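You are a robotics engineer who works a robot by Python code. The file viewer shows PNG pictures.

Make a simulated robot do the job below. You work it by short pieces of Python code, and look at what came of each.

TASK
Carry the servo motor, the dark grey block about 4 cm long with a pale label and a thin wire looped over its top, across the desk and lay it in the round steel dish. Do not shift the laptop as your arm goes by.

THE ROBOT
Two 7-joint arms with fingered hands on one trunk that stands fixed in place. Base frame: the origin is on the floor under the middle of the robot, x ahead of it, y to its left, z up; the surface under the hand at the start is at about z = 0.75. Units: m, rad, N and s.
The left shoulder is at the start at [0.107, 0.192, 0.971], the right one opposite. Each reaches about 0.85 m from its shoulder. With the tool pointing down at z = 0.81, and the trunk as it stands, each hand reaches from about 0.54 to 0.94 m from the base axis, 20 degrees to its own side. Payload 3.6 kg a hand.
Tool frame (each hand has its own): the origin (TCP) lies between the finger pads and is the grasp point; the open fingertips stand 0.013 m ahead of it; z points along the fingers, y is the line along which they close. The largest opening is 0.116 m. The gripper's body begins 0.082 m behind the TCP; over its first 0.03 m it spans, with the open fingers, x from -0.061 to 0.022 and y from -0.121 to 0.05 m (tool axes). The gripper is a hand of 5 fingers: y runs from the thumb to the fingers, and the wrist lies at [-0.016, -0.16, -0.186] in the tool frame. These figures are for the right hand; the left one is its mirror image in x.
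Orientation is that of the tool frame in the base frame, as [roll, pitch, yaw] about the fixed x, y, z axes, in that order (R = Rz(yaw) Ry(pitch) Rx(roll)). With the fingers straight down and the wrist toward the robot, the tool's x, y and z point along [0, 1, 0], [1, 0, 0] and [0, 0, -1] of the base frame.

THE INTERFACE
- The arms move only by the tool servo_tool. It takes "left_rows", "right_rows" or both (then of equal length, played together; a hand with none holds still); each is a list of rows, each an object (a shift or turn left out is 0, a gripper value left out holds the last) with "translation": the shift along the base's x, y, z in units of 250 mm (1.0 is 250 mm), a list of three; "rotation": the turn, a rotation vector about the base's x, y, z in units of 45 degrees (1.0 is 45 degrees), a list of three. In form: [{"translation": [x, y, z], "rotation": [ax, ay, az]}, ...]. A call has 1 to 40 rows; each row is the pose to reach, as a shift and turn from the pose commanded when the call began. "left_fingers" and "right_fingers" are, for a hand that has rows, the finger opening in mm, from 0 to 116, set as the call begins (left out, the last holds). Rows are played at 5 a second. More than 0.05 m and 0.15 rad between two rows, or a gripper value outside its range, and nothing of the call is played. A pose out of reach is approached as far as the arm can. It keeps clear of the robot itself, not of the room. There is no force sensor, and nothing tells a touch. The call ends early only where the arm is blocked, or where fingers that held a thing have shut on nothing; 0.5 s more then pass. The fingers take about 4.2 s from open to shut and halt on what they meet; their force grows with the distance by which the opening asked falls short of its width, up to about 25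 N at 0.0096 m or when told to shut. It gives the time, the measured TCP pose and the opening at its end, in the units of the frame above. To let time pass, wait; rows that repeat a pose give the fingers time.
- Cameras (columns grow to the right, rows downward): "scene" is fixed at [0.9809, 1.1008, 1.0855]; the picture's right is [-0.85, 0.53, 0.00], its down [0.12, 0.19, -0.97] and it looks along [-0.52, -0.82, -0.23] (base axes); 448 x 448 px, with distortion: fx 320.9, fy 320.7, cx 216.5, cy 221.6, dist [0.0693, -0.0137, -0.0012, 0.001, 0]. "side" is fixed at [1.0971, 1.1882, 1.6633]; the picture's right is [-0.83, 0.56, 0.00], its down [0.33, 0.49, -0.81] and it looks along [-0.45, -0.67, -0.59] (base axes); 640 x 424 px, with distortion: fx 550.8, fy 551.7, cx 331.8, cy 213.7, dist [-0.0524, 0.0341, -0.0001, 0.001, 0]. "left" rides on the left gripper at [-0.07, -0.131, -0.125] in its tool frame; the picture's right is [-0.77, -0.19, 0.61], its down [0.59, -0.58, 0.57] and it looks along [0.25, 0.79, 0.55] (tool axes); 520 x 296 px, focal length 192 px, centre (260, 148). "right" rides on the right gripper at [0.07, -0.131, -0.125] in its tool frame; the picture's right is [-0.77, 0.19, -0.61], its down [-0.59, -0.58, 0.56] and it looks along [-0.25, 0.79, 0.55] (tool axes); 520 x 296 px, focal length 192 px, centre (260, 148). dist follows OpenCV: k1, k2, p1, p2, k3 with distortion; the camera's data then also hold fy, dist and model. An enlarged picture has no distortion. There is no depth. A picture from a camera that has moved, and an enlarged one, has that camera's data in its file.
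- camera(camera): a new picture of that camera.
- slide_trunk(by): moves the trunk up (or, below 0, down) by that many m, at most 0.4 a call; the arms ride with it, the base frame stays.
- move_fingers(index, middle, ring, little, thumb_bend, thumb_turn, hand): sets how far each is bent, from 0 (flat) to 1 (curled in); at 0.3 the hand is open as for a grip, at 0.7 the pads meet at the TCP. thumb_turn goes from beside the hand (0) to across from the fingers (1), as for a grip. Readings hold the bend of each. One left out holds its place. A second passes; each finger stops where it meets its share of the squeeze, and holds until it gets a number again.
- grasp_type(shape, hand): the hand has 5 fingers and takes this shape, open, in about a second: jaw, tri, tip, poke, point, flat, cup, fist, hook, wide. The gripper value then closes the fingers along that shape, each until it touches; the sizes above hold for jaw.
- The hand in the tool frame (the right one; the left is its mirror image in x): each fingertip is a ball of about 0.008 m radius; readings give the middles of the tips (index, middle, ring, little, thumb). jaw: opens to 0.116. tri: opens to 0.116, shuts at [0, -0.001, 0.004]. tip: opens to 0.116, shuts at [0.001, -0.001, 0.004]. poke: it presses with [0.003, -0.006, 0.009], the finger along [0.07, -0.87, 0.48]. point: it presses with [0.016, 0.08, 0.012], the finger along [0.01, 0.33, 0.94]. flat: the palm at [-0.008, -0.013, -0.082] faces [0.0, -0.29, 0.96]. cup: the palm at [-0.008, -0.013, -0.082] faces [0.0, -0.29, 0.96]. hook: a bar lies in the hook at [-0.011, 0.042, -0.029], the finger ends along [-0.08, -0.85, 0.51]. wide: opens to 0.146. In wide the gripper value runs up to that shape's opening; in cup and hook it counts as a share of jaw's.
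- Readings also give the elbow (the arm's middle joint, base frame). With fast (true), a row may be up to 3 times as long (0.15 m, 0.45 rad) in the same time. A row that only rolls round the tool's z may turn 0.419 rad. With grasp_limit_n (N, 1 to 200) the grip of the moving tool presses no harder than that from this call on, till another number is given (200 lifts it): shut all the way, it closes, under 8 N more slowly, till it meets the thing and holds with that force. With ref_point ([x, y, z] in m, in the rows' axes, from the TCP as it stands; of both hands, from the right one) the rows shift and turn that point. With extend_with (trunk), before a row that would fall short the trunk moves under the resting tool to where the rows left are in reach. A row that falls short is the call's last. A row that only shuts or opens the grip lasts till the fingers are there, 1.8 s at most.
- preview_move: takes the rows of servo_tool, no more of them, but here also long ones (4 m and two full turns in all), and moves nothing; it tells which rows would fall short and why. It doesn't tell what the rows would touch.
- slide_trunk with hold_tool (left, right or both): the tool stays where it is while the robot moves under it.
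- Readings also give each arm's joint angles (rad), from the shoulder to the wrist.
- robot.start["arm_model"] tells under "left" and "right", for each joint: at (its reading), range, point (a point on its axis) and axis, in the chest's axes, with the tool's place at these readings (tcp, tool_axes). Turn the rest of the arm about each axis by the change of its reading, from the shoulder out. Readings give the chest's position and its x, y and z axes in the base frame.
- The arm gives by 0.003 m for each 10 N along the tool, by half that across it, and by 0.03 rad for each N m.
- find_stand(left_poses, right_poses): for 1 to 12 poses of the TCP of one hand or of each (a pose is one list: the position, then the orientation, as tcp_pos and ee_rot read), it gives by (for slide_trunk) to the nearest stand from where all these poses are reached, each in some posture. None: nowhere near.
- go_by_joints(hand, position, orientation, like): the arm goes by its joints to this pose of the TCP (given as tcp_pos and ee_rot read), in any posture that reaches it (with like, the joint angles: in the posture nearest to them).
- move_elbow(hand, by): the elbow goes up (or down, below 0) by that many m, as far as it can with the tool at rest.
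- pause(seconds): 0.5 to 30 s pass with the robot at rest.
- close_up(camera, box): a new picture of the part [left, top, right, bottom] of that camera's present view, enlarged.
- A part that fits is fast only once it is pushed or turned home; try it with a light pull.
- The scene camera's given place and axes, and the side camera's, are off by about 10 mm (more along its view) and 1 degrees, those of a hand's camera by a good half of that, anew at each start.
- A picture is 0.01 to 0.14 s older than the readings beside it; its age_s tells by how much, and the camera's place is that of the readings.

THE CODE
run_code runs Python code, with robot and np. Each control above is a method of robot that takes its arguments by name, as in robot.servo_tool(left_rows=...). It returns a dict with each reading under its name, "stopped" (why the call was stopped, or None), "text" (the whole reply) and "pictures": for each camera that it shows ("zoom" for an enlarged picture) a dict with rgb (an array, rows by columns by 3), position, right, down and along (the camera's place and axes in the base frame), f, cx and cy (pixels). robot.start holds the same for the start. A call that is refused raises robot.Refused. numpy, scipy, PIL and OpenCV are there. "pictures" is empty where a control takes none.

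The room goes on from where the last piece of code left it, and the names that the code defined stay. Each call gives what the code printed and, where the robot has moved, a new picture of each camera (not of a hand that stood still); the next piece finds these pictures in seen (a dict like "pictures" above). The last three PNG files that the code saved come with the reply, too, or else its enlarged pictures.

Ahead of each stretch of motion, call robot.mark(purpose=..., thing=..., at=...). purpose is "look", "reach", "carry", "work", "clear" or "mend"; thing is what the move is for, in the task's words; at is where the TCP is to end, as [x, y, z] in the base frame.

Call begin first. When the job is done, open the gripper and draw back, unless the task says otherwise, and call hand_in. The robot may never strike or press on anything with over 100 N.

Request:
begin()

```text
The code runs in /workdir/runs/start0.
clock: 0.0
left_tcp_pos: [0.3294, 0.4604, 0.9798]
left_ee_rot: [-3.141, -0.001, 1.569]
left_gripper_width: 0.1159
left_shape: jaw
left_bend: [0.3, 0.3, 0.3, 0.3, 0.3, 0.98]
left_fingertips: [[-0.0088, 0.0654, 0.0056], [0.0105, 0.0659, 0.0048], [0.0284, 0.0655, -0.0001], [0.0442, 0.0661, -0.0205], [0.0003, -0.0676, 0.004]]
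left_joint angles: [-0.417, 1.18, 1.742, 2.1, 1.778, -1.71, 0.136]
left_elbow: [0.0124, 0.4847, 0.9255]
right_tcp_pos: [0.5985, 0.112, 0.964]
right_ee_rot: [-3.141, 0.001, 1.569]
right_gripper_width: 0.1161
right_shape: jaw
right_bend: [0.3, 0.3, 0.3, 0.3, 0.3, 0.98]
right_fingertips: [[0.0094, 0.0658, 0.0047], [-0.0094, 0.0658, 0.0045], [-0.0282, 0.0662, -0.0001], [-0.0436, 0.066, -0.0196], [-0.0001, -0.0669, 0.0043]]
right_joint angles: [2.381, 0.648, -1.421, 1.71, -1.881, 1.522, -1.539]
right_elbow: [0.4071, -0.1909, 1.1535]
trunk travel left (down, up): [-0.165, 0.597]
chest position: [0.096, -0.0, 0.9719]
chest axes: [[0.9479, 0.0002, -0.3186], [-0.0004, 1.0, -0.0004], [0.3186, 0.0005, 0.9479]]
at 0 s; pictures: scene, right, left, side
```

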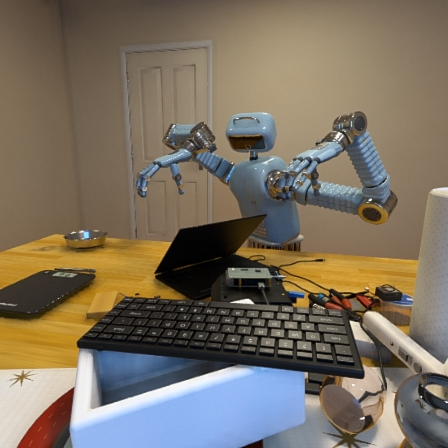

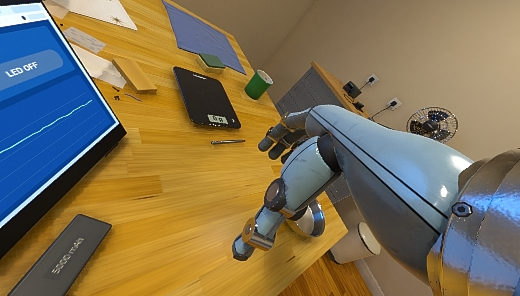

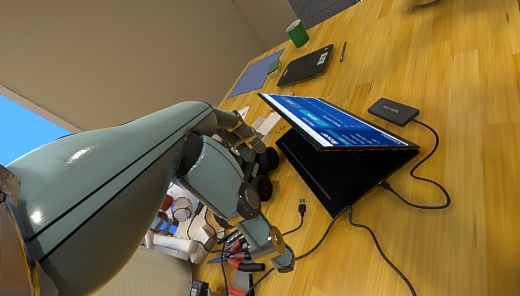

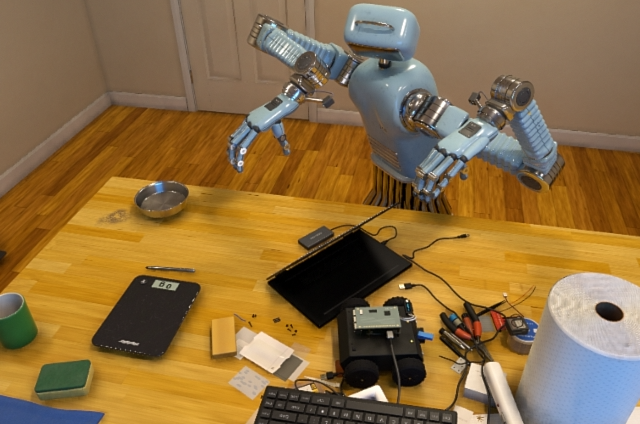

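```python
from PIL import Image
def save(p,name,s=1):
    im=Image.fromarray(np.asarray(p['rgb']).astype(np.uint8))
    if s!=1: im=im.resize((int(im.width*s),int(im.height*s)),Image.LANCZOS)
    im.save(name)
r=robot.close_up(camera='side',box=[430,260,570,380]); z1=r['pictures']['zoom']; save(z1,'z1.png')
print({k:v for k,v in z1.items() if k!='rgb'}, z1['rgb'].shape)
r=robot.close_up(camera='scene',box=[340,260,430,335]); z2=r['pictures']['zoom']; save(z2,'z2.png')
r=robot.close_up(camera='left',box=[150,200,300,296]); z3=r['pictures']['zoom']; save(z3,'z3.png')
print(robot.start.keys())
print(robot.start['arm_model'])
```

```text
{'position': array([1.0971, 1.1882, 1.6633]), 'right': array([-0.8307,  0.5568,  0.    ]), 'down': array([ 0.329 ,  0.4909, -0.8067]), 'along': array([-0.4492, -0.6701, -0.5909]), 'f': 1911.6, 'cx': -268.5, 'cy': -160.7, 'age_s': 0.065} (422, 640, 3)
dict_keys(['stopped', 'text', 'clock', 'left_tcp_pos', 'left_ee_rot', 'left_gripper_width', 'left_shape', 'left_bend', 'left_fingertips', 'left_joint angles', 'left_elbow', 'right_tcp_pos', 'right_ee_rot', 'right_gripper_width', 'right_shape', 'right_bend', 'right_fingertips', 'right_joint angles', 'right_elbow', 'trunk travel left (down, up)', 'chest position', 'chest axes', 'pictures', 'arm_model'])
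{'left': {'at': [-0.41783, 1.18054, 1.74149, 2.09911, 1.77901, -1.71025, 0.13701], 'range': [[-1.15192, 2.96706], [-0.40143, 2.56563], [-2.56563, 2.56563], [0.03491, 2.51327], [-2.86234, 2.86234], [-2.00713, 2.00713], [-3.00197, 3.00197]], 'point': [[0.0196, 0.1242, 0.0001], [0.0114, 0.1917, 0.0018], [-0.0127, 0.2768, -0.0289], [-0.0647, 0.4861, -0.0739], [-0.0448, 0.502, 0.0194], [0.0065, 0.4755, 0.2065], [0.057, 0.4755, 0.1847]], 'axis': [[0.0002, -0.9552, -0.2959], [0.9141, 0.1202, -0.3874], [0.2584, -0.9087, 0.3279], [0.9539, 0.1863, -0.2354], [-0.2623, 0.1354, -0.9555], [-0.0541, -0.9906, -0.1255], [-0.9177, -0.0002, 0.3974]], 'slides': [False, False, False, False, False, False, False], 'tcp': [0.2177, 0.4593, 0.0809], 'tool_axes': [[-0.0001, 1.0, 0.0003], [0.9478, 0.0001, 0.3187], [0.3187, 0.0003, -0.9478]]}, 'right': {'at': [2.38133, 0.64752, -1.42122, 1.71025, -1.88112, 1.52105, -1.53903], 'range': [[-1.15192, 2.96706], [-0.40143, 2.56563], [-2.56563, 2.56563], [0.03491, 2.51327], [-2.86234, 2.86234], [-2.00713, 2.00713], [-3.00197, 3.00197]], 'point': [[0.0196, -0.125, 0.0], [0.0335, -0.1828, 0.0331], [0.0941, -0.1944, 0.1035], [0.2392, -0.1926, 0.2693], [0.2614, -0.1002, 0.2868], [0.2678, 0.0953, 0.2774], [0.3183, 0.0953, 0.2555]], 'axis': [[0.0, -0.9555, 0.2951], [0.7249, -0.2033, -0.6582], [0.6477, -0.1242, 0.7517], [-0.7518, 0.0563, 0.657], [0.0327, 0.9983, -0.0481], [-0.3977, -0.0311, -0.917], [0.9174, 0.0005, -0.3979]], 'slides': [False, False, False, False, False, False, False], 'tcp': [0.4789, 0.1116, 0.1517], 'tool_axes': [[-0.0003, 1.0, 0.0008], [0.948, 0.0, 0.3182], [0.3182, 0.0008, -0.948]]}}
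at 0 s; pictures: z1.png, z2.png, z3.png
```

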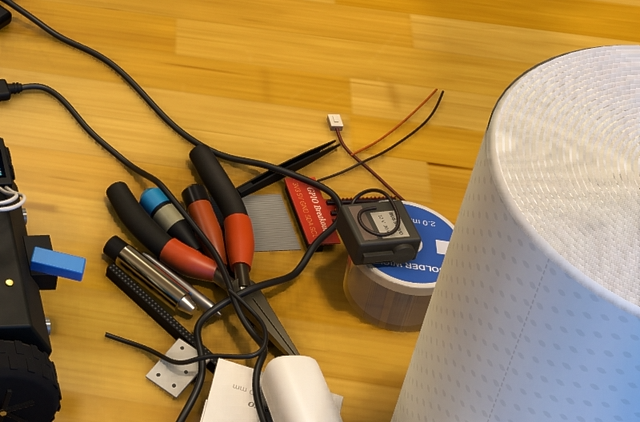

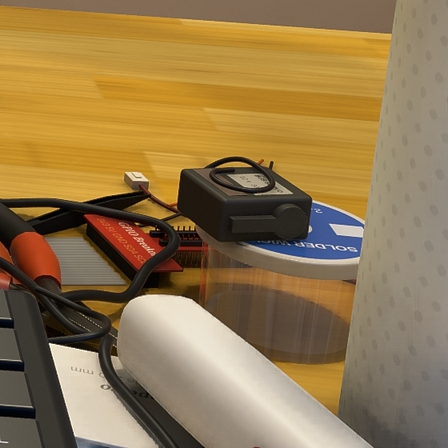

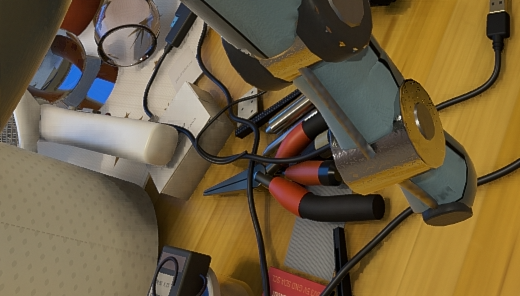

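```python
r=robot.close_up(camera='side',box=[470,290,576,360]); zs=r['pictures']['zoom']; save(zs,'z1.png',2)
r=robot.close_up(camera='scene',box=[355,260,430,335]); zc=r['pictures']['zoom']; save(zc,'z2.png',2)
r=robot.close_up(camera='left',box=[160,246,247,296]); zl=r['pictures']['zoom']; save(zl,'z3.png',2)
for z in (zs,zc,zl): print({k:v for k,v in z.items() if k!='rgb'}, z['rgb'].shape)
for k,z in robot.start['pictures'].items(): print(k,{k:v for k,v in z.items() if k!='rgb'})
```

```text
{'position': array([1.0971, 1.1882, 1.6633]), 'right': array([-0.8307,  0.5568,  0.    ]), 'down': array([ 0.329 ,  0.4909, -0.8067]), 'along': array([-0.4492, -0.6701, -0.5909]), 'f': 3261.0, 'cx': -820.9, 'cy': -452.3, 'age_s': 0.065} (422, 640, 3)
{'position': array([0.9809, 1.1008, 1.0855]), 'right': array([-0.8468,  0.532 ,  0.    ]), 'down': array([ 0.1199,  0.1909, -0.9743]), 'along': array([-0.5183, -0.825 , -0.2254]), 'f': 1945.9, 'cx': -816.8, 'cy': -227.8, 'age_s': 0.088} (448, 448, 3)
{'position': array([0.1963, 0.3904, 1.1047]), 'right': array([-0.1867, -0.7691, -0.6113]), 'down': array([-0.5774,  0.5893, -0.5651]), 'along': array([ 0.7948,  0.2474, -0.5541]), 'f': 1136.9, 'cx': 594.5, 'cy': -580.2, 'age_s': 0.086} (296, 520, 3)
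scene {'position': array([0.9809, 1.1008, 1.0855]), 'right': array([-0.8468,  0.532 ,  0.    ]), 'down': array([ 0.1199,  0.1909, -0.9743]), 'along': array([-0.5183, -0.825 , -0.2254]), 'f': 320.9, 'cx': 216.5, 'cy': 221.6, 'fy': 320.7, 'dist': array([ 0.0693, -0.0137, -0.0012,  0.001 ,  0.    ]), 'model': 'radial', 'age_s': 0.088}
right {'position': array([0.4681, 0.1817, 1.0888]), 'right': array([ 0.1858, -0.7692,  0.6114]), 'down': array([-0.5776, -0.5888, -0.5654]), 'along': array([ 0.7948, -0.2482, -0.5537]), 'f': 192.0, 'cx': 260.0, 'cy': 148.0, 'age_s': 0.077}
left {'position': array([0.1963, 0.3904, 1.1047]), 'right': array([-0.1867, -0.7691, -0.6113]), 'down': array([-0.5774,  0.5893, -0.5651]), 'along': array([ 0.7948,  0.2474, -0.5541]), 'f': 192.0, 'cx': 260.0, 'cy': 148.0, 'age_s': 0.086}
side {'position': array([1.0971, 1.1882, 1.6633]), 'right': array([-0.8307,  0.5568,  0.    ]), 'down': array([ 0.329 ,  0.4909, -0.8067]), 'along': array([-0.4492, -0.6701, -0.5909]), 'f': 550.8, 'cx': 331.8, 'cy': 213.7, 'fy': 551.7, 'dist': array([-0.0524,  0.0341, -0.0001,  0.001 ,  0.    ]), 'model': 'radial', 'age_s': 0.065}
at 0 s; pictures: z1.png, z2.png, z3.png
```

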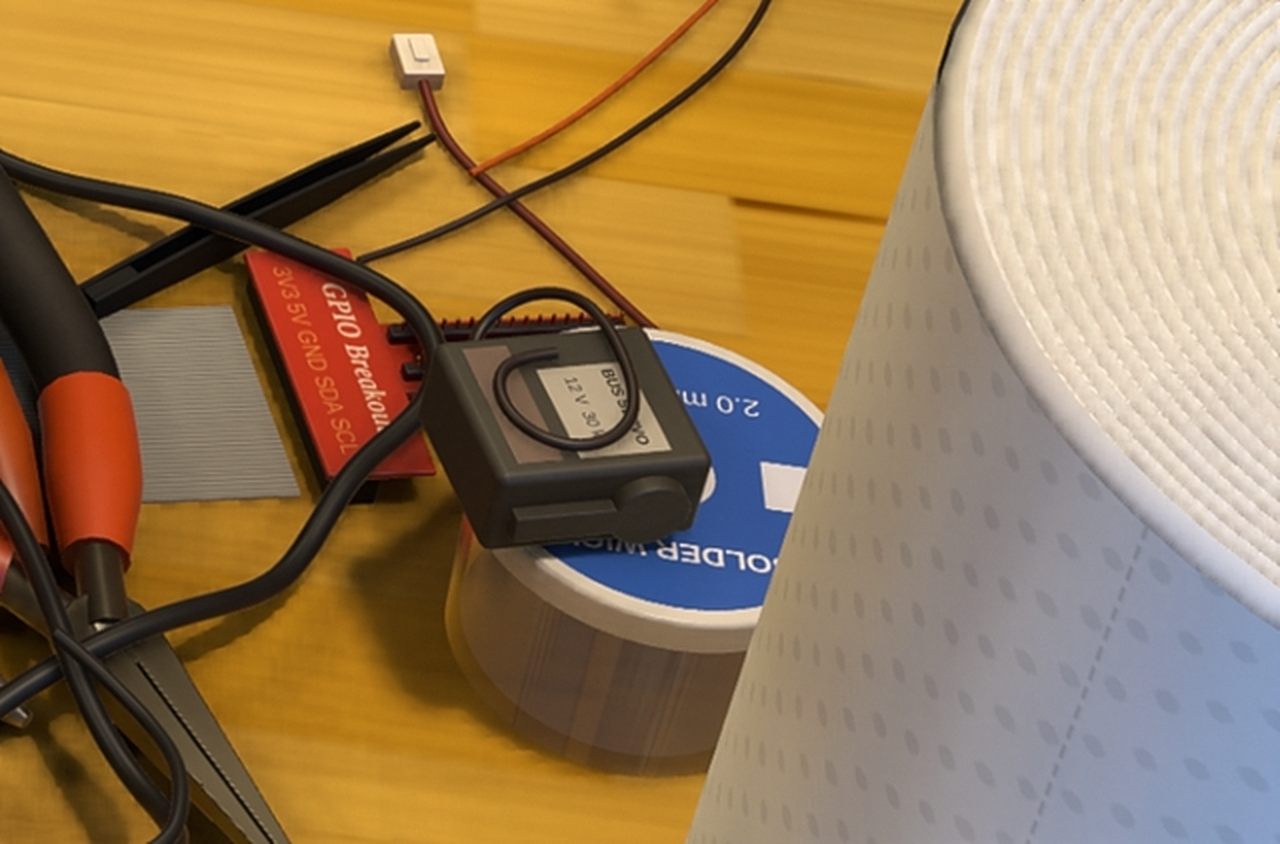

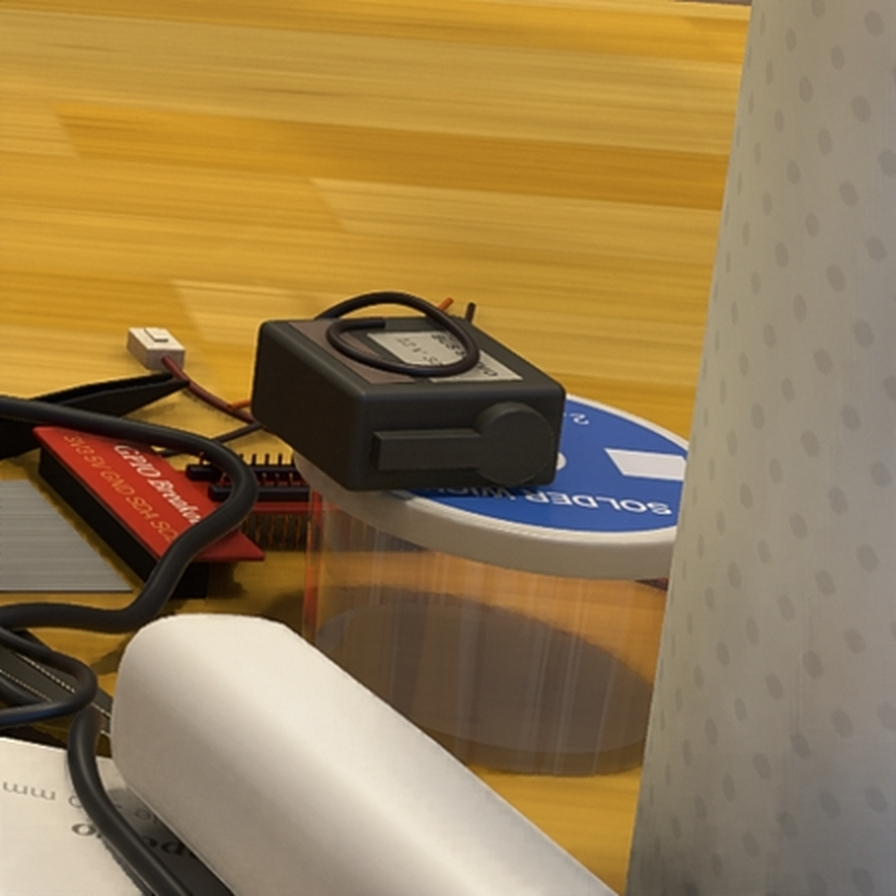

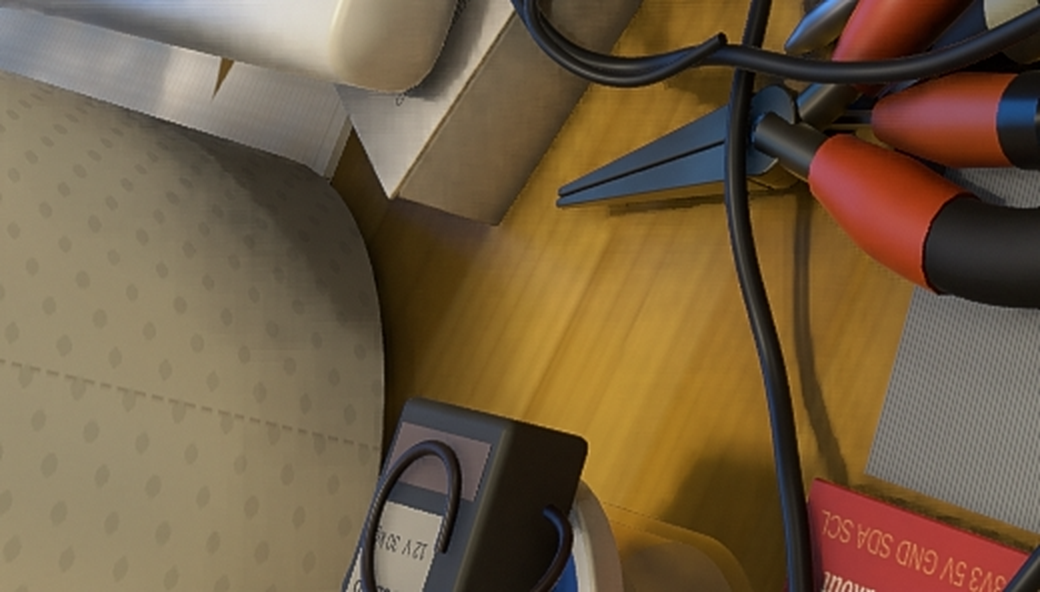

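```python
import cv2
from scipy.spatial.transform import Rotation as Rot
P0=robot.start['pictures']
def ray(p,u,v,s=1):
    u=(u+0.5)/s-0.5; v=(v+0.5)/s-0.5
    if 'dist' in p:
        K=np.array([[p['f'],0,p['cx']],[0,p['fy'],p['cy']],[0,0,1.]])
        x,y=cv2.undistortPoints(np.array([[[u,v]]],float),K,np.array(p['dist'])).ravel()
    else:
        x=(u-p['cx'])/p['f']; y=(v-p['cy'])/p['f']
    d=x*np.array(p['right'])+y*np.array(p['down'])+np.array(p['along'])
    return np.array(p['position']),d/np.linalg.norm(d)
def tri(*rs):
    A=np.zeros((3,3));b=np.zeros(3)
    for o,d in rs:
        M=np.eye(3)-np.outer(d,d);A+=M;b+=M@o
    x=np.linalg.solve(A,b)
    return x.round(4),[round(float(np.linalg.norm(np.cross(x-o,d))),4) for o,d in rs]
def onz(r,z):
    o,d=r; return (o+d*(z-o[2])/d[2]).round(4)
def proj(p,X,s=1):
    d=np.asarray(X,float)-p['position']
    c=np.array([d@p['right'],d@p['down'],d@p['along']])
    if 'dist' in p:
        K=np.array([[p['f'],0,p['cx']],[0,p['fy'],p['cy']],[0,0,1.]])
        uv=cv2.projectPoints(c.reshape(1,3),np.zeros(3),np.zeros(3),K,np.array(p['dist']))[0].ravel()
    else: uv=np.array([p['cx']+p['f']*c[0]/c[2],p['cy']+p['f']*c[1]/c[2]])
    return (uv+0.5)*s-0.5
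# top corners: A (near robot, -y), B (near robot,+y), C (far, +y), D (far,-y)
print('A',tri(ray(zs,440,343,2),ray(zc,260,322,2),ray(zl,510,422,2)))
print('D',tri(ray(zs,502,480,2),ray(zc,355,395,2),ray(zl,408,400,2)))
print('A2',tri(ray(zs,440,343,2),ray(zc,260,322,2)))
print('B2',tri(ray(zs,641,326,2),ray(zc,462,316,2)))
print('C2',tri(ray(zs,710,458,2),ray(zc,565,388,2)))
print('D2',tri(ray(zs,502,480,2),ray(zc,355,395,2)))
for n,uv in dict(dish=(161,194),dishL=(133,197),dishR=(189,194)).items(): print(n,onz(ray(P0['side'],*uv),0.79))
print(tri(ray(P0['side'],161,195),ray(P0['scene'],85,234)))
r=robot.close_up(camera='side',box=[250,180,440,340]); zlap=r['pictures']['zoom']; save(zlap,'z1.png',2)
r=robot.close_up(camera='scene',box=[140,190,290,320]); zlap2=r['pictures']['zoom']; save(zlap2,'z2.png',2)
save(P0['left'],'z3.png',3)
```

```text
A (array([0.3636, 0.7368, 0.8081]), [0.0109, 0.0095, 0.0071])
D (array([0.3779, 0.7637, 0.8079]), [0.0101, 0.0088, 0.0063])
A2 (array([0.326 , 0.7178, 0.7818]), [0.0012, 0.0012])
B2 (array([0.2926, 0.7361, 0.7822]), [0.0018, 0.0018])
C2 (array([0.3081, 0.7642, 0.7827]), [0.0015, 0.0015])
D2 (array([0.3432, 0.7468, 0.7831]), [0.001, 0.001])
dish [ 0.7833 -0.1504  0.79  ]
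dishL [ 0.8548 -0.1804  0.79  ]
dishR [ 0.7168 -0.1057  0.79  ]
(array([ 0.7694, -0.2009,  0.754 ]), [0.0027, 0.0027])
at 0 s; pictures: z1.png, z2.png, z3.png
```

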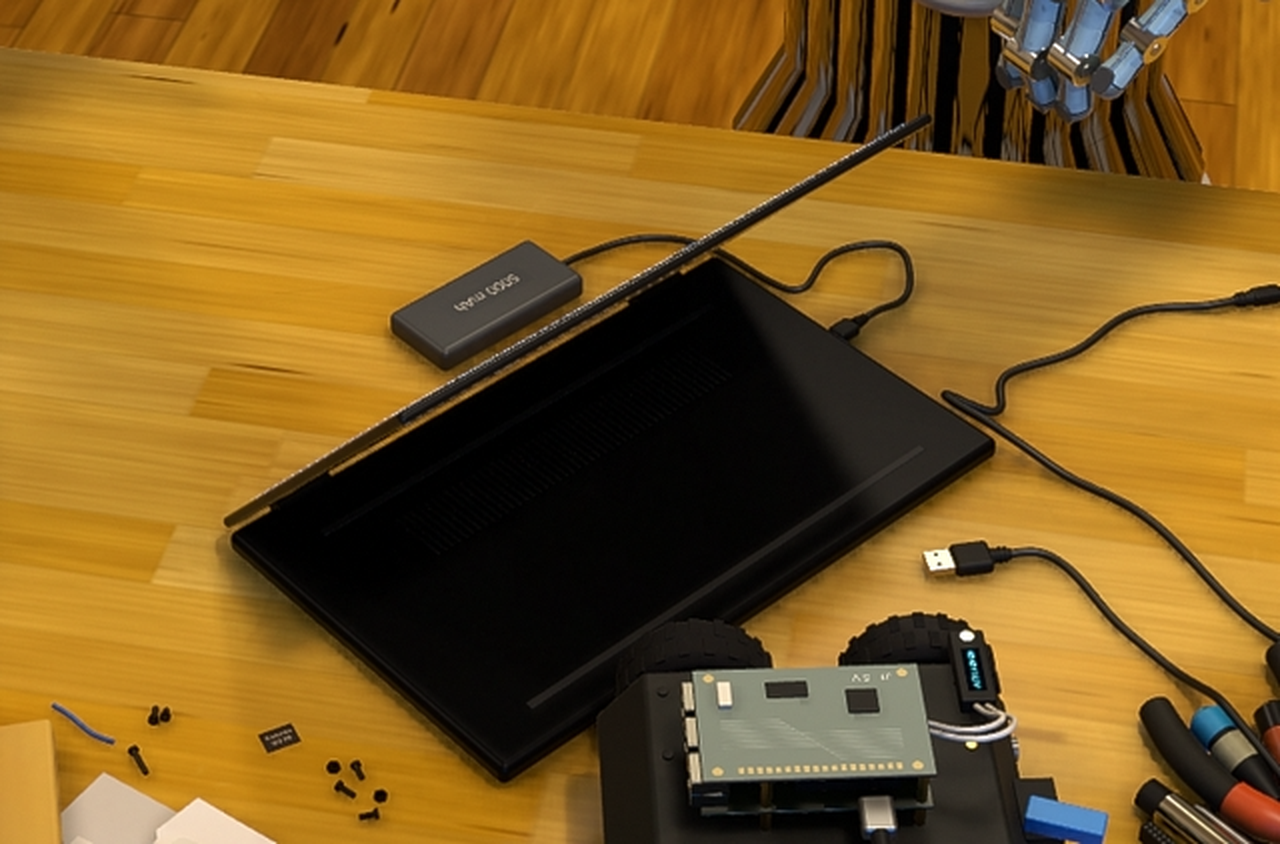

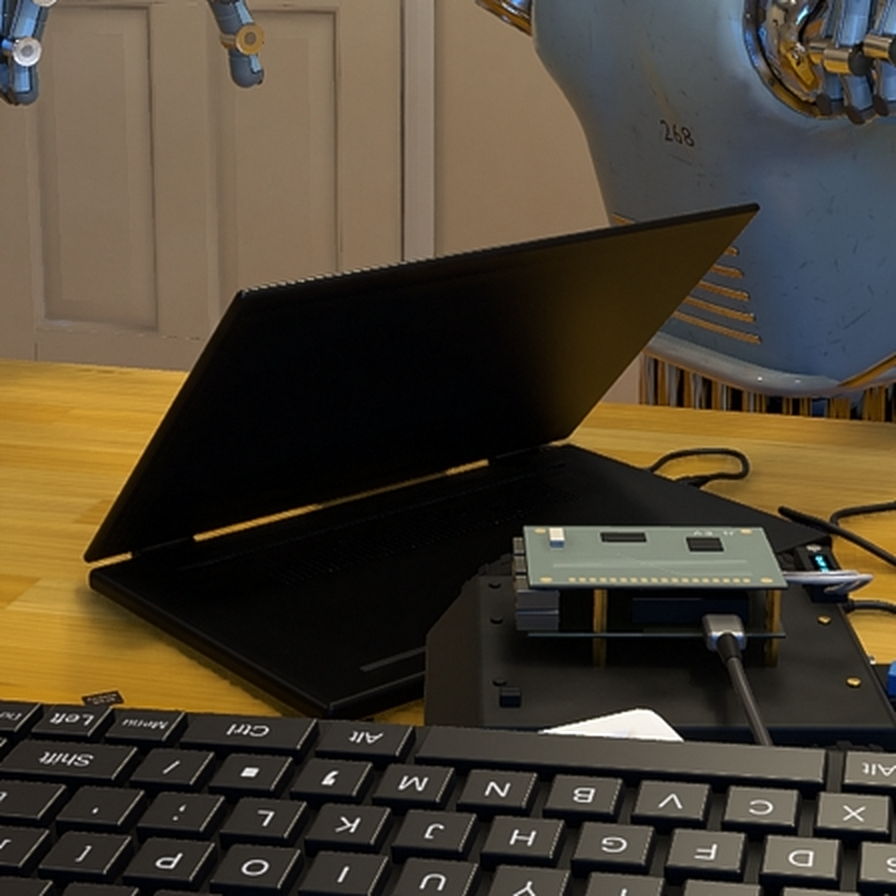

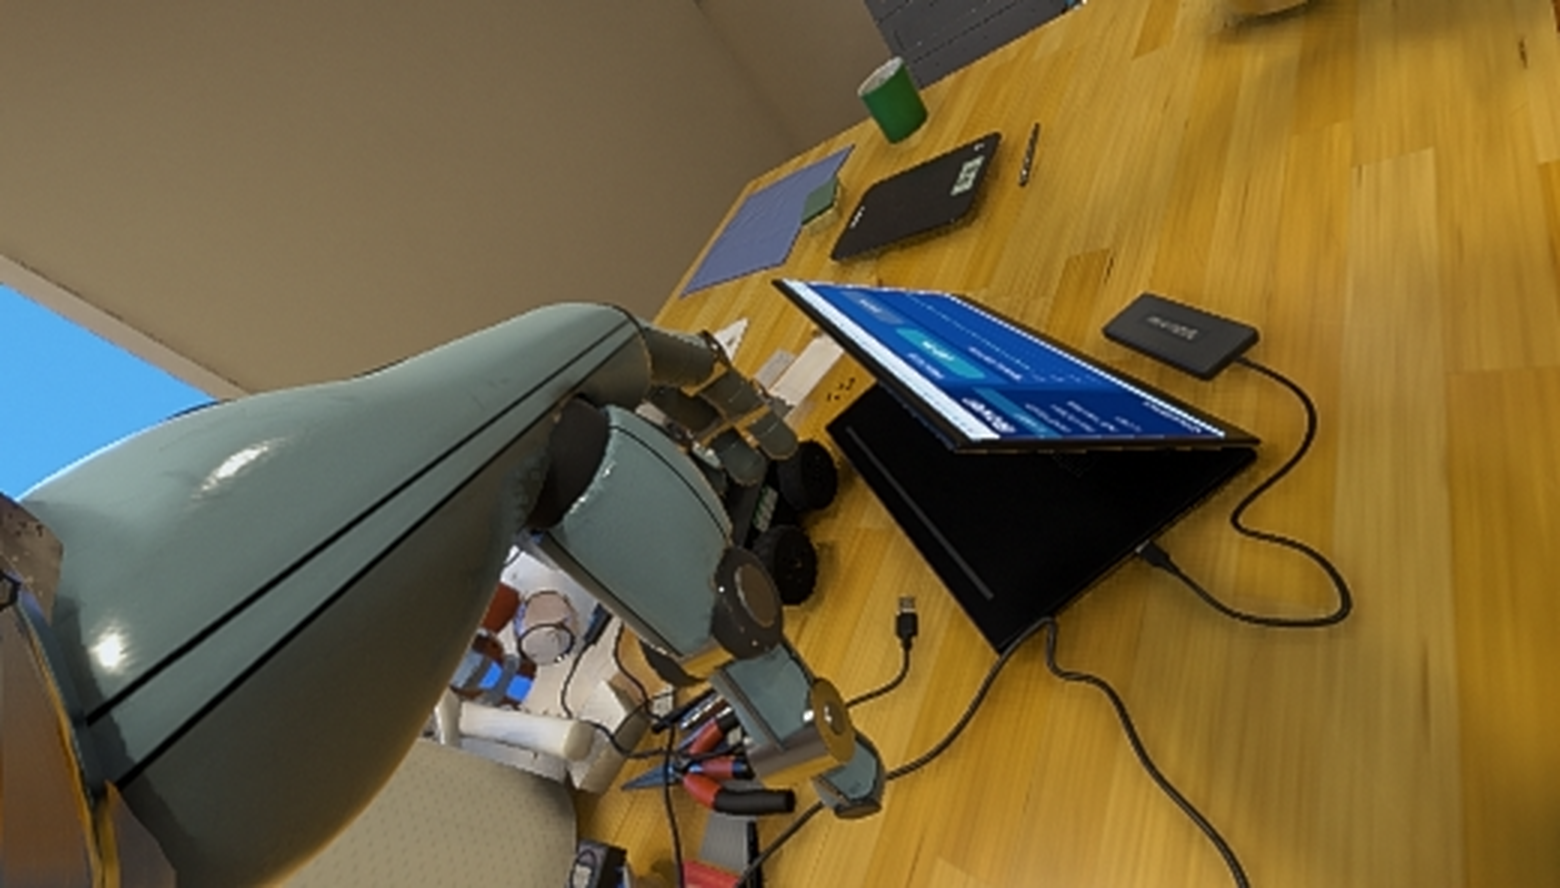

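```python
from PIL import ImageDraw
S=robot.start
def Rm(e): return Rot.from_euler('xyz',e).as_matrix()
def tips(S,h): return np.array(S[h+'_tcp_pos'])+np.array(S[h+'_fingertips'])@Rm(S[h+'_ee_rot']).T
Z={}
def zoom(cam,box,name):
    Z[name]=robot.close_up(camera=cam,box=box)['pictures']['zoom']; return Z[name]
def img(p,s=2,pts=[],col='red'):
    im=Image.fromarray(np.asarray(p['rgb']).astype(np.uint8)); im=im.resize((int(im.width*s),int(im.height*s)),Image.LANCZOS)
    d=ImageDraw.Draw(im)
    for X in pts:
        u,v=proj(p,X,s); d.ellipse([u-3,v-3,u+3,v+3],fill=col)
    return im
a=zoom('side',[210,110,316,180],'sR'); img(a,2,tips(S,'right')).save('z1.png'); print([proj(a,X,2).round() for X in tips(S,'right')])
a=zoom('side',[390,145,496,215],'sL'); img(a,2,tips(S,'left')).save('z2.png'); print([proj(a,X,2).round() for X in tips(S,'left')])
a=zoom('scene',[122,140,197,215],'cR'); img(a,2,tips(S,'right')).save('z3.png'); print([proj(a,X,2).round() for X in tips(S,'right')])
```

```text
[array([300., 759.]), array([259., 717.]), array([215., 658.]), array([172., 543.]), array([855., 551.])]
[array([243., 628.]), array([311., 675.]), array([380., 700.]), array([448., 649.]), array([807., 426.])]
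[array([155., 583.]), array([132., 574.]), array([108., 550.]), array([ 86., 472.]), array([608., 546.])]
at 0 s; pictures: z1.png, z2.png, z3.png
```

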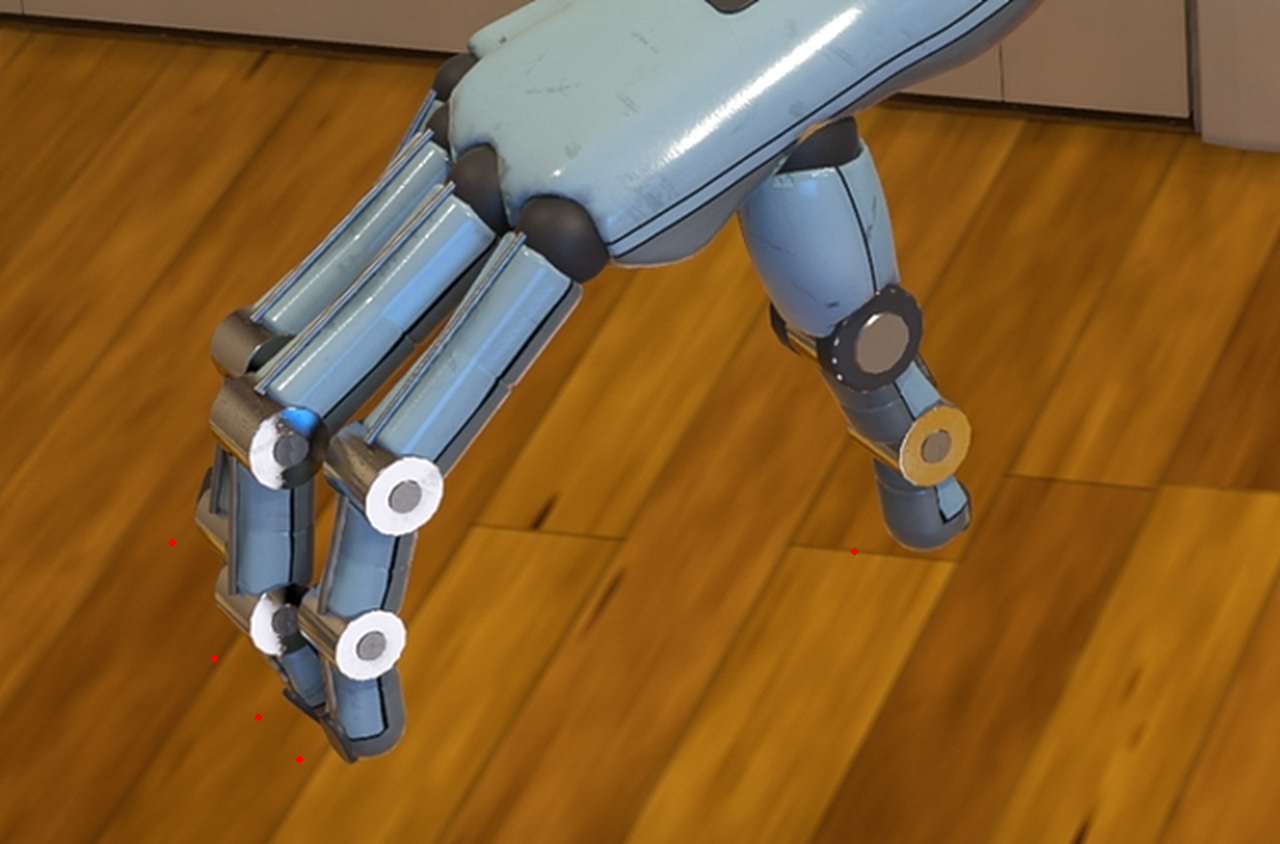

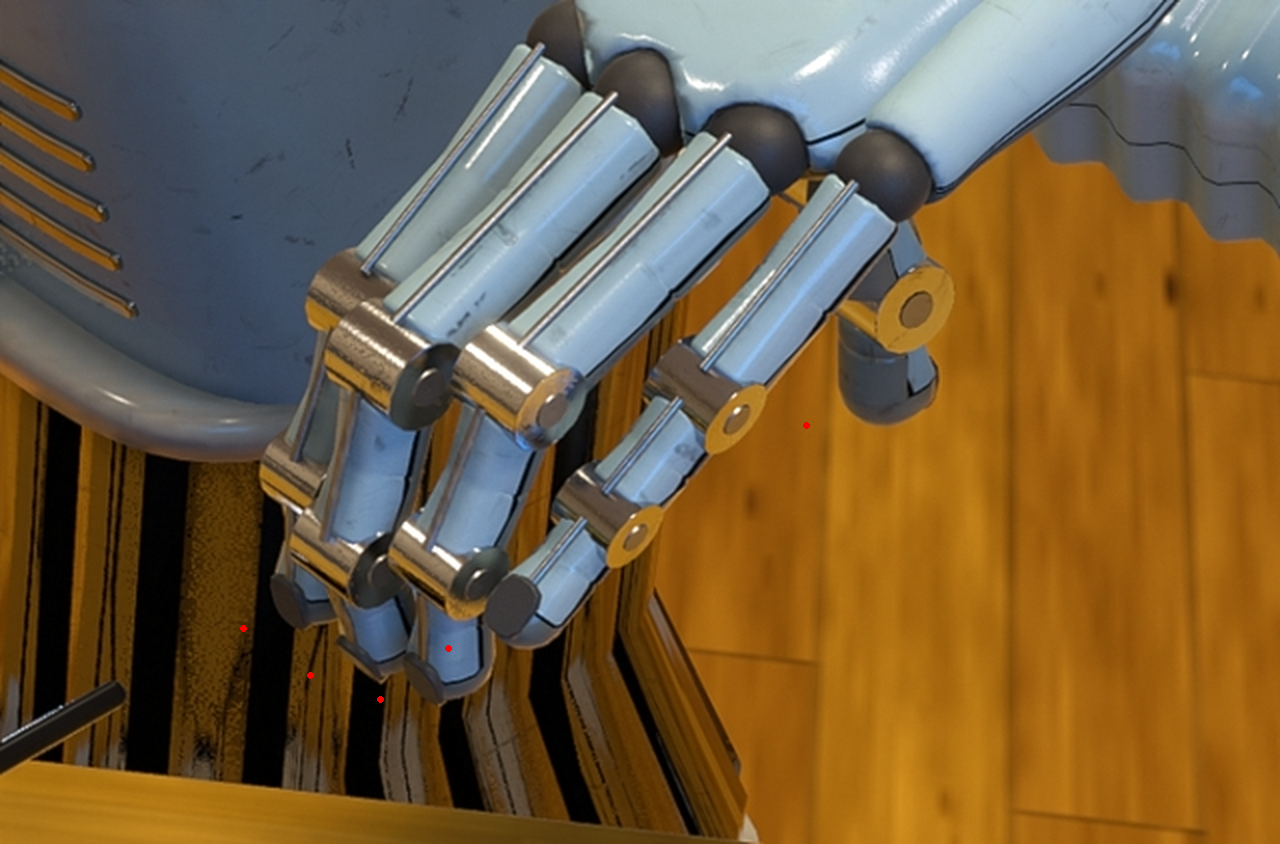

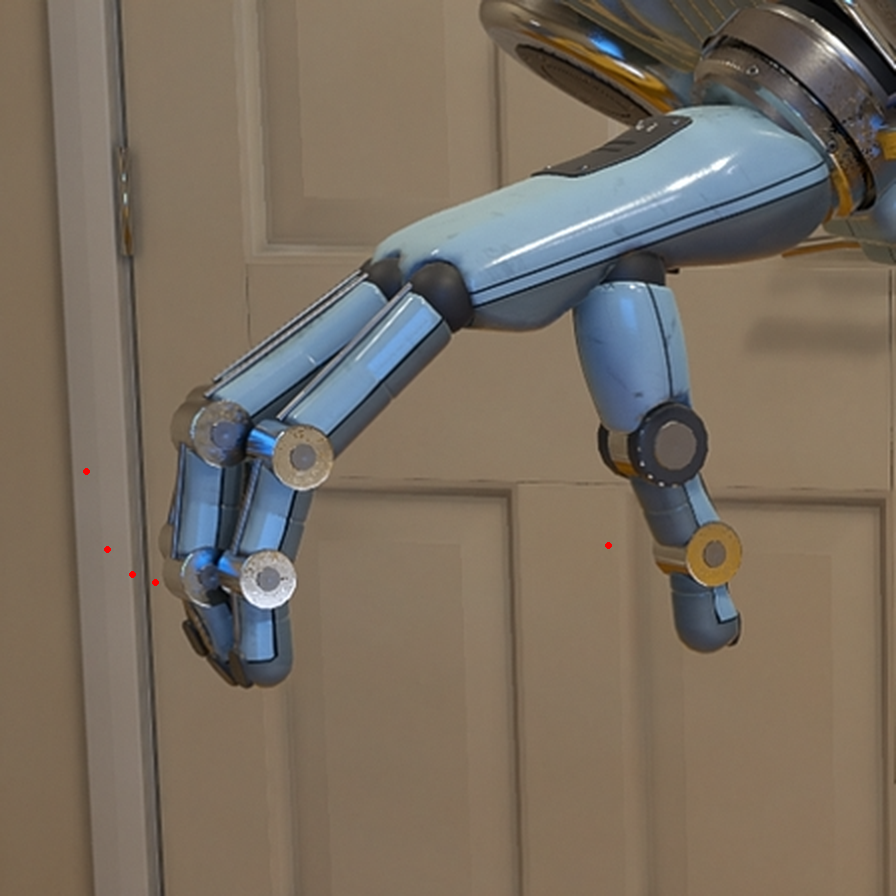

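```python
a=zoom('scene',[260,145,335,220],'cL'); img(a,2,tips(S,'left')).save('z1.png'); print([proj(a,X,2).round() for X in tips(S,'left')])
a=zoom('side',[108,165,214,235],'sD'); img(a,2).save('z2.png')
img(P0['right'],3,tips(S,'right')).save('z3.png')
```

```text
[array([157., 532.]), array([214., 539.]), array([274., 525.]), array([328., 437.]), array([602., 492.])]
at 0 s; pictures: z1.png, z2.png, z3.png
```

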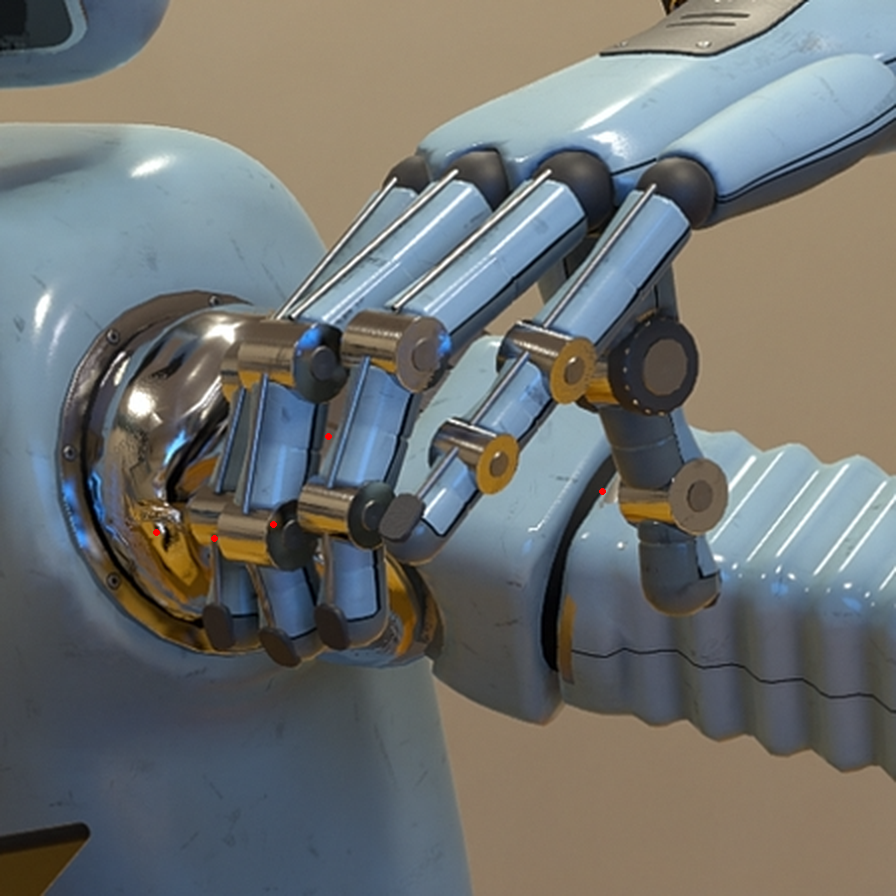

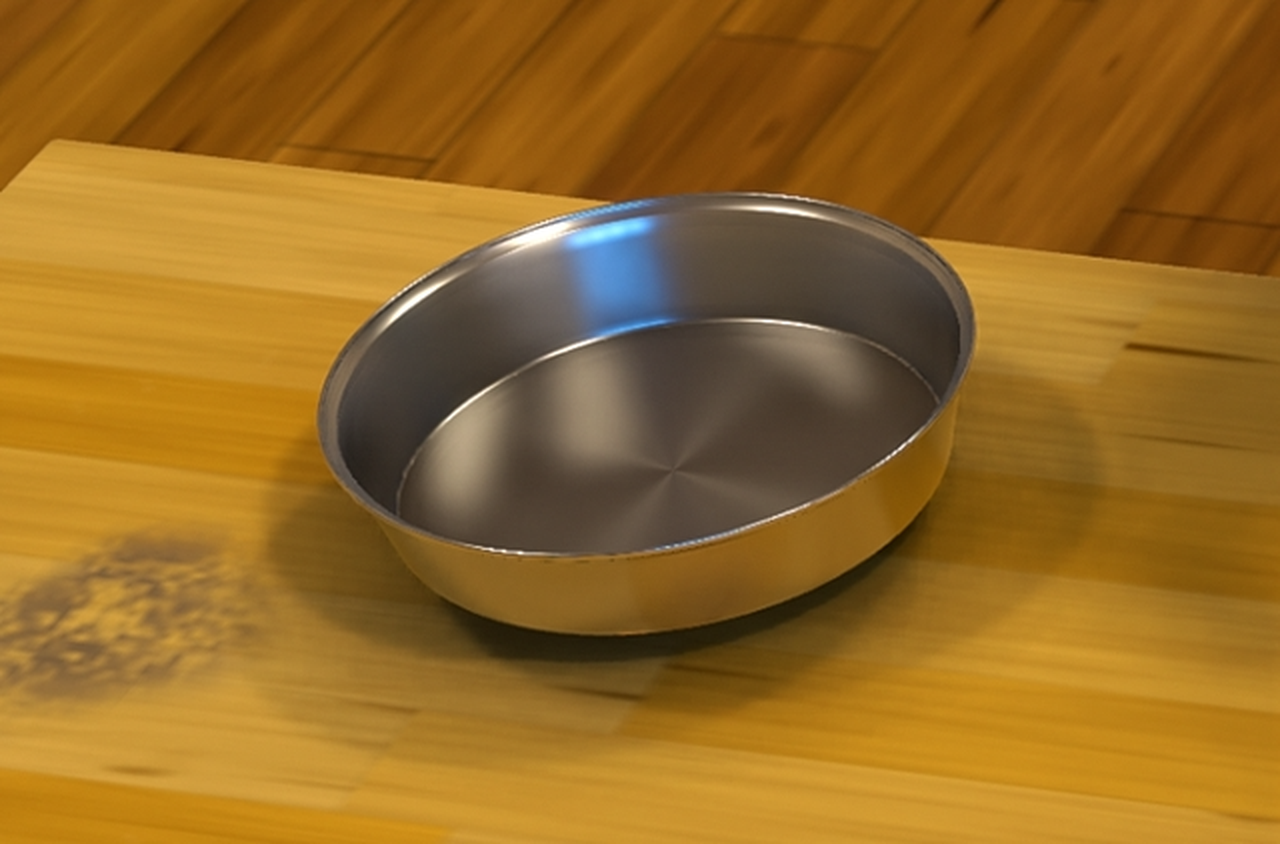

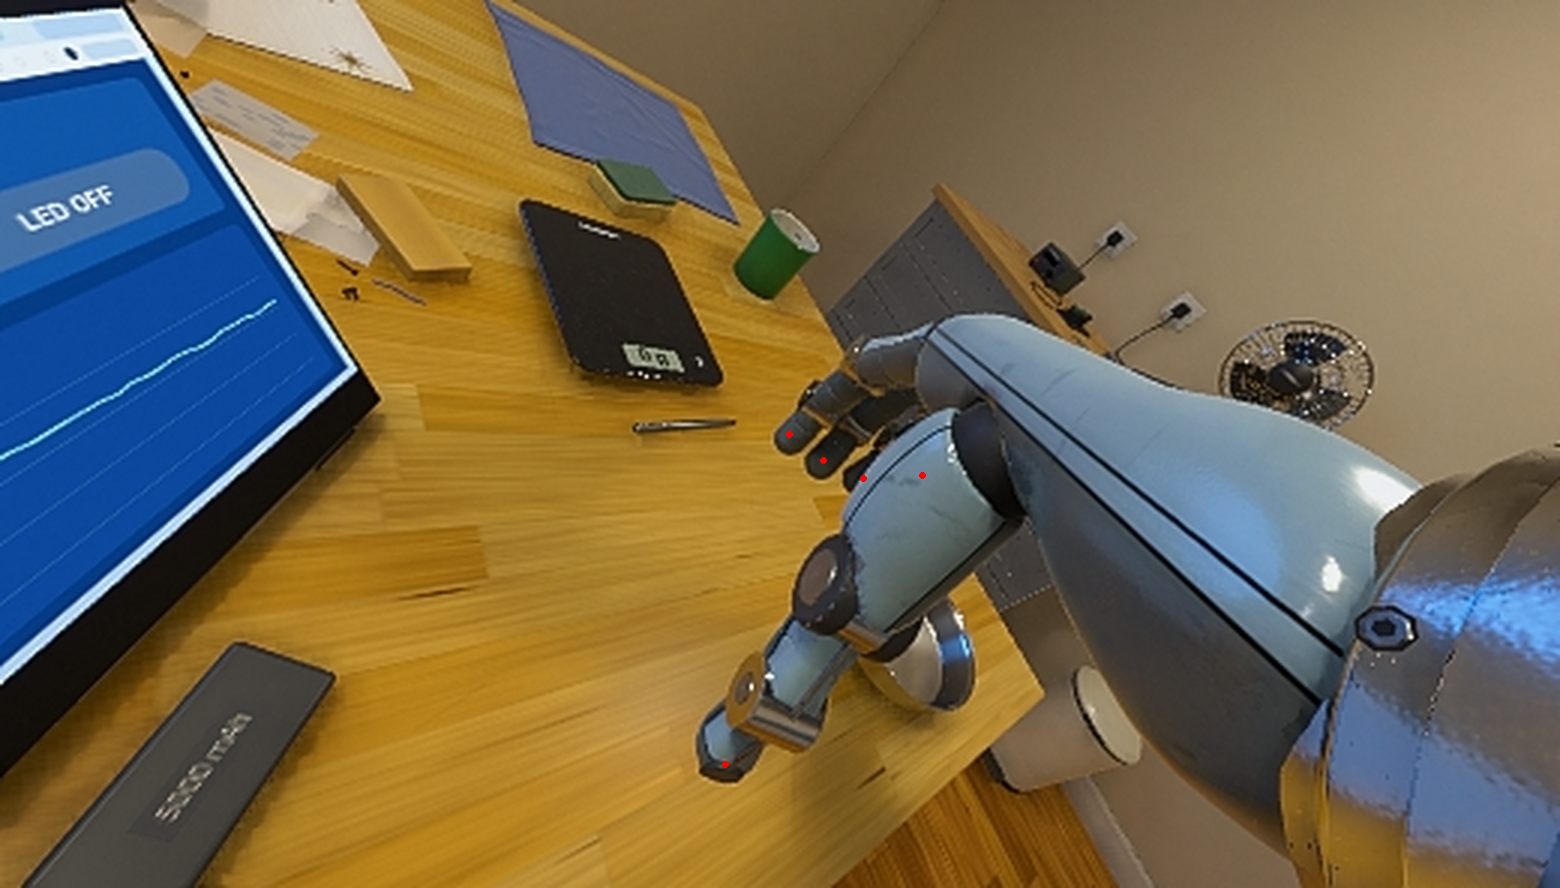

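```python
a=zoom('scene',[45,212,120,287],'cD'); img(a,2).save('z1.png')
a=zoom('side',[70,250,250,370],'sS'); img(a,2).save('z2.png')
a=zoom('right',[150,60,310,151],'rS'); img(a,2).save('z3.png')
```

```text
at 0 s; pictures: z1.png, z2.png, z3.png
```

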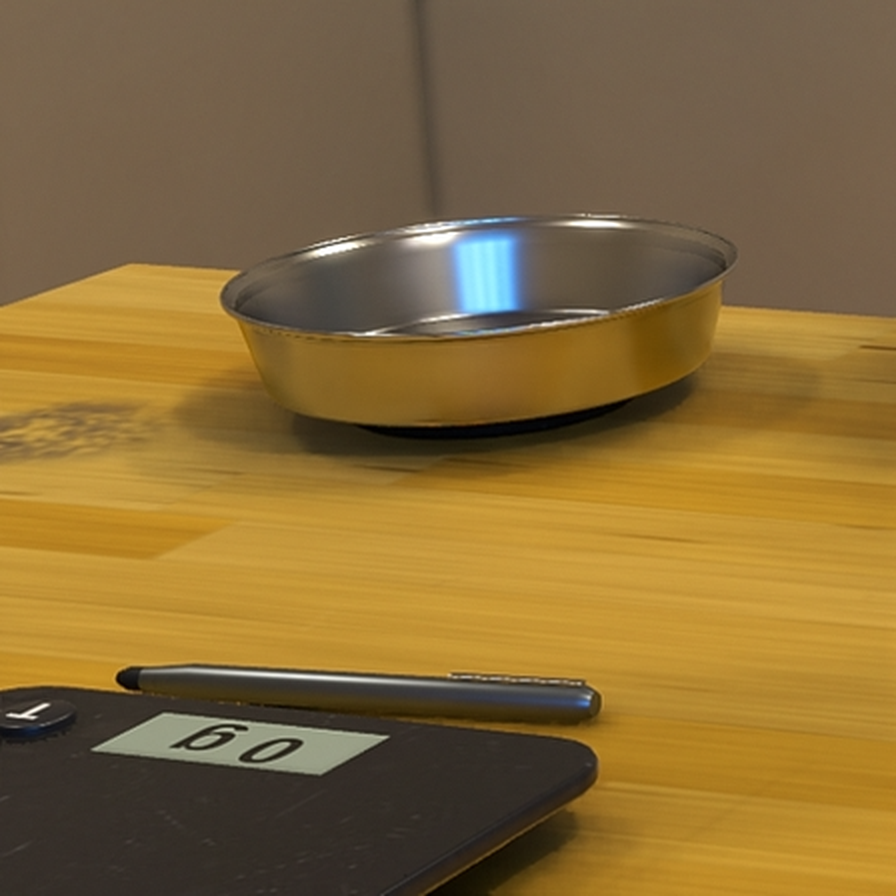

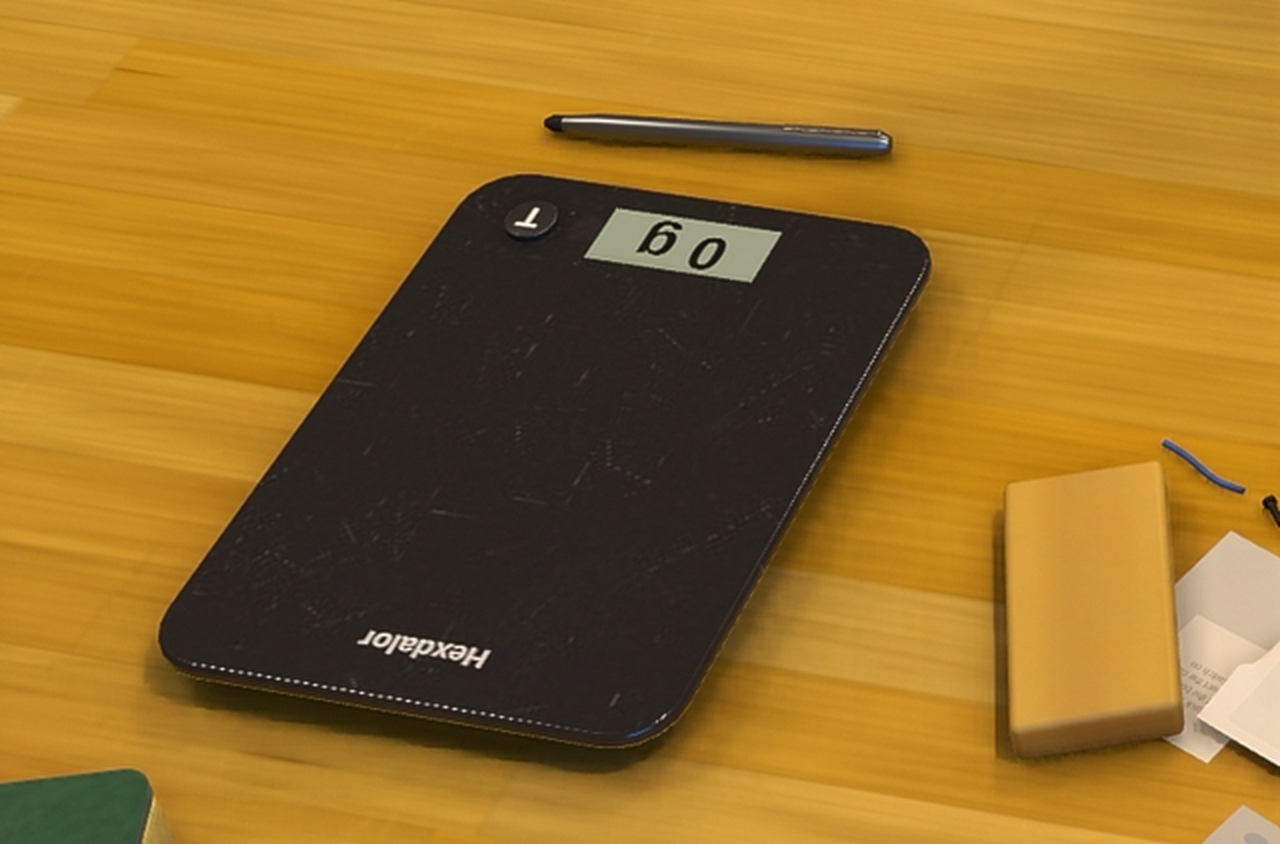

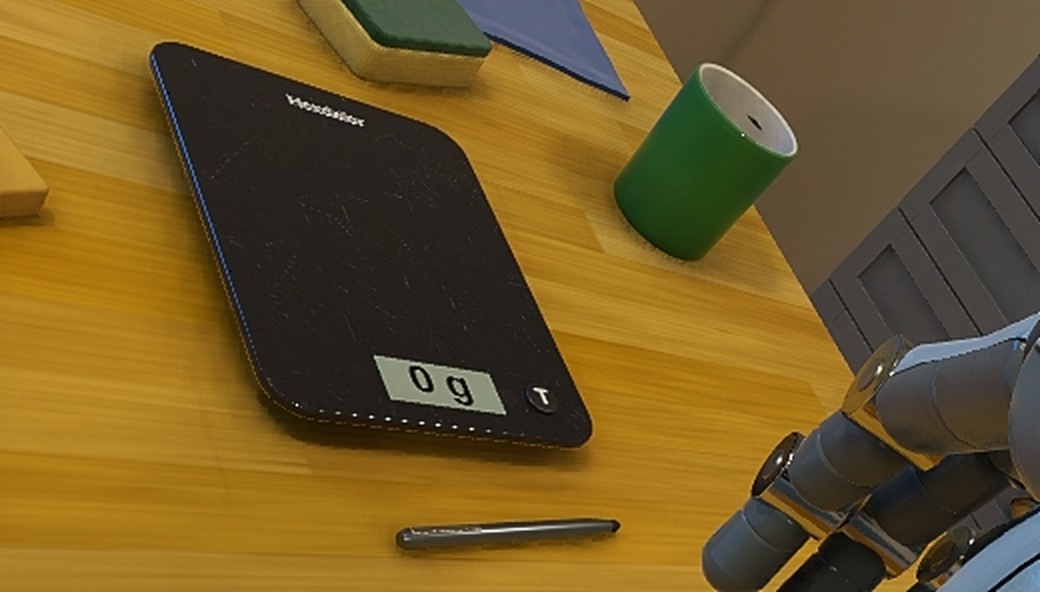

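```python
a=zoom('left',[250,20,400,105],'lS'); img(a,2).save('z1.png')
a=zoom('left',[300,90,440,170],'lP'); img(a,2).save('z2.png')
a=zoom('left',[200,190,386,296],'lC'); img(a,2,tips(S,'left')).save('z3.png')
```

```text
at 0 s; pictures: z1.png, z2.png, z3.png
```

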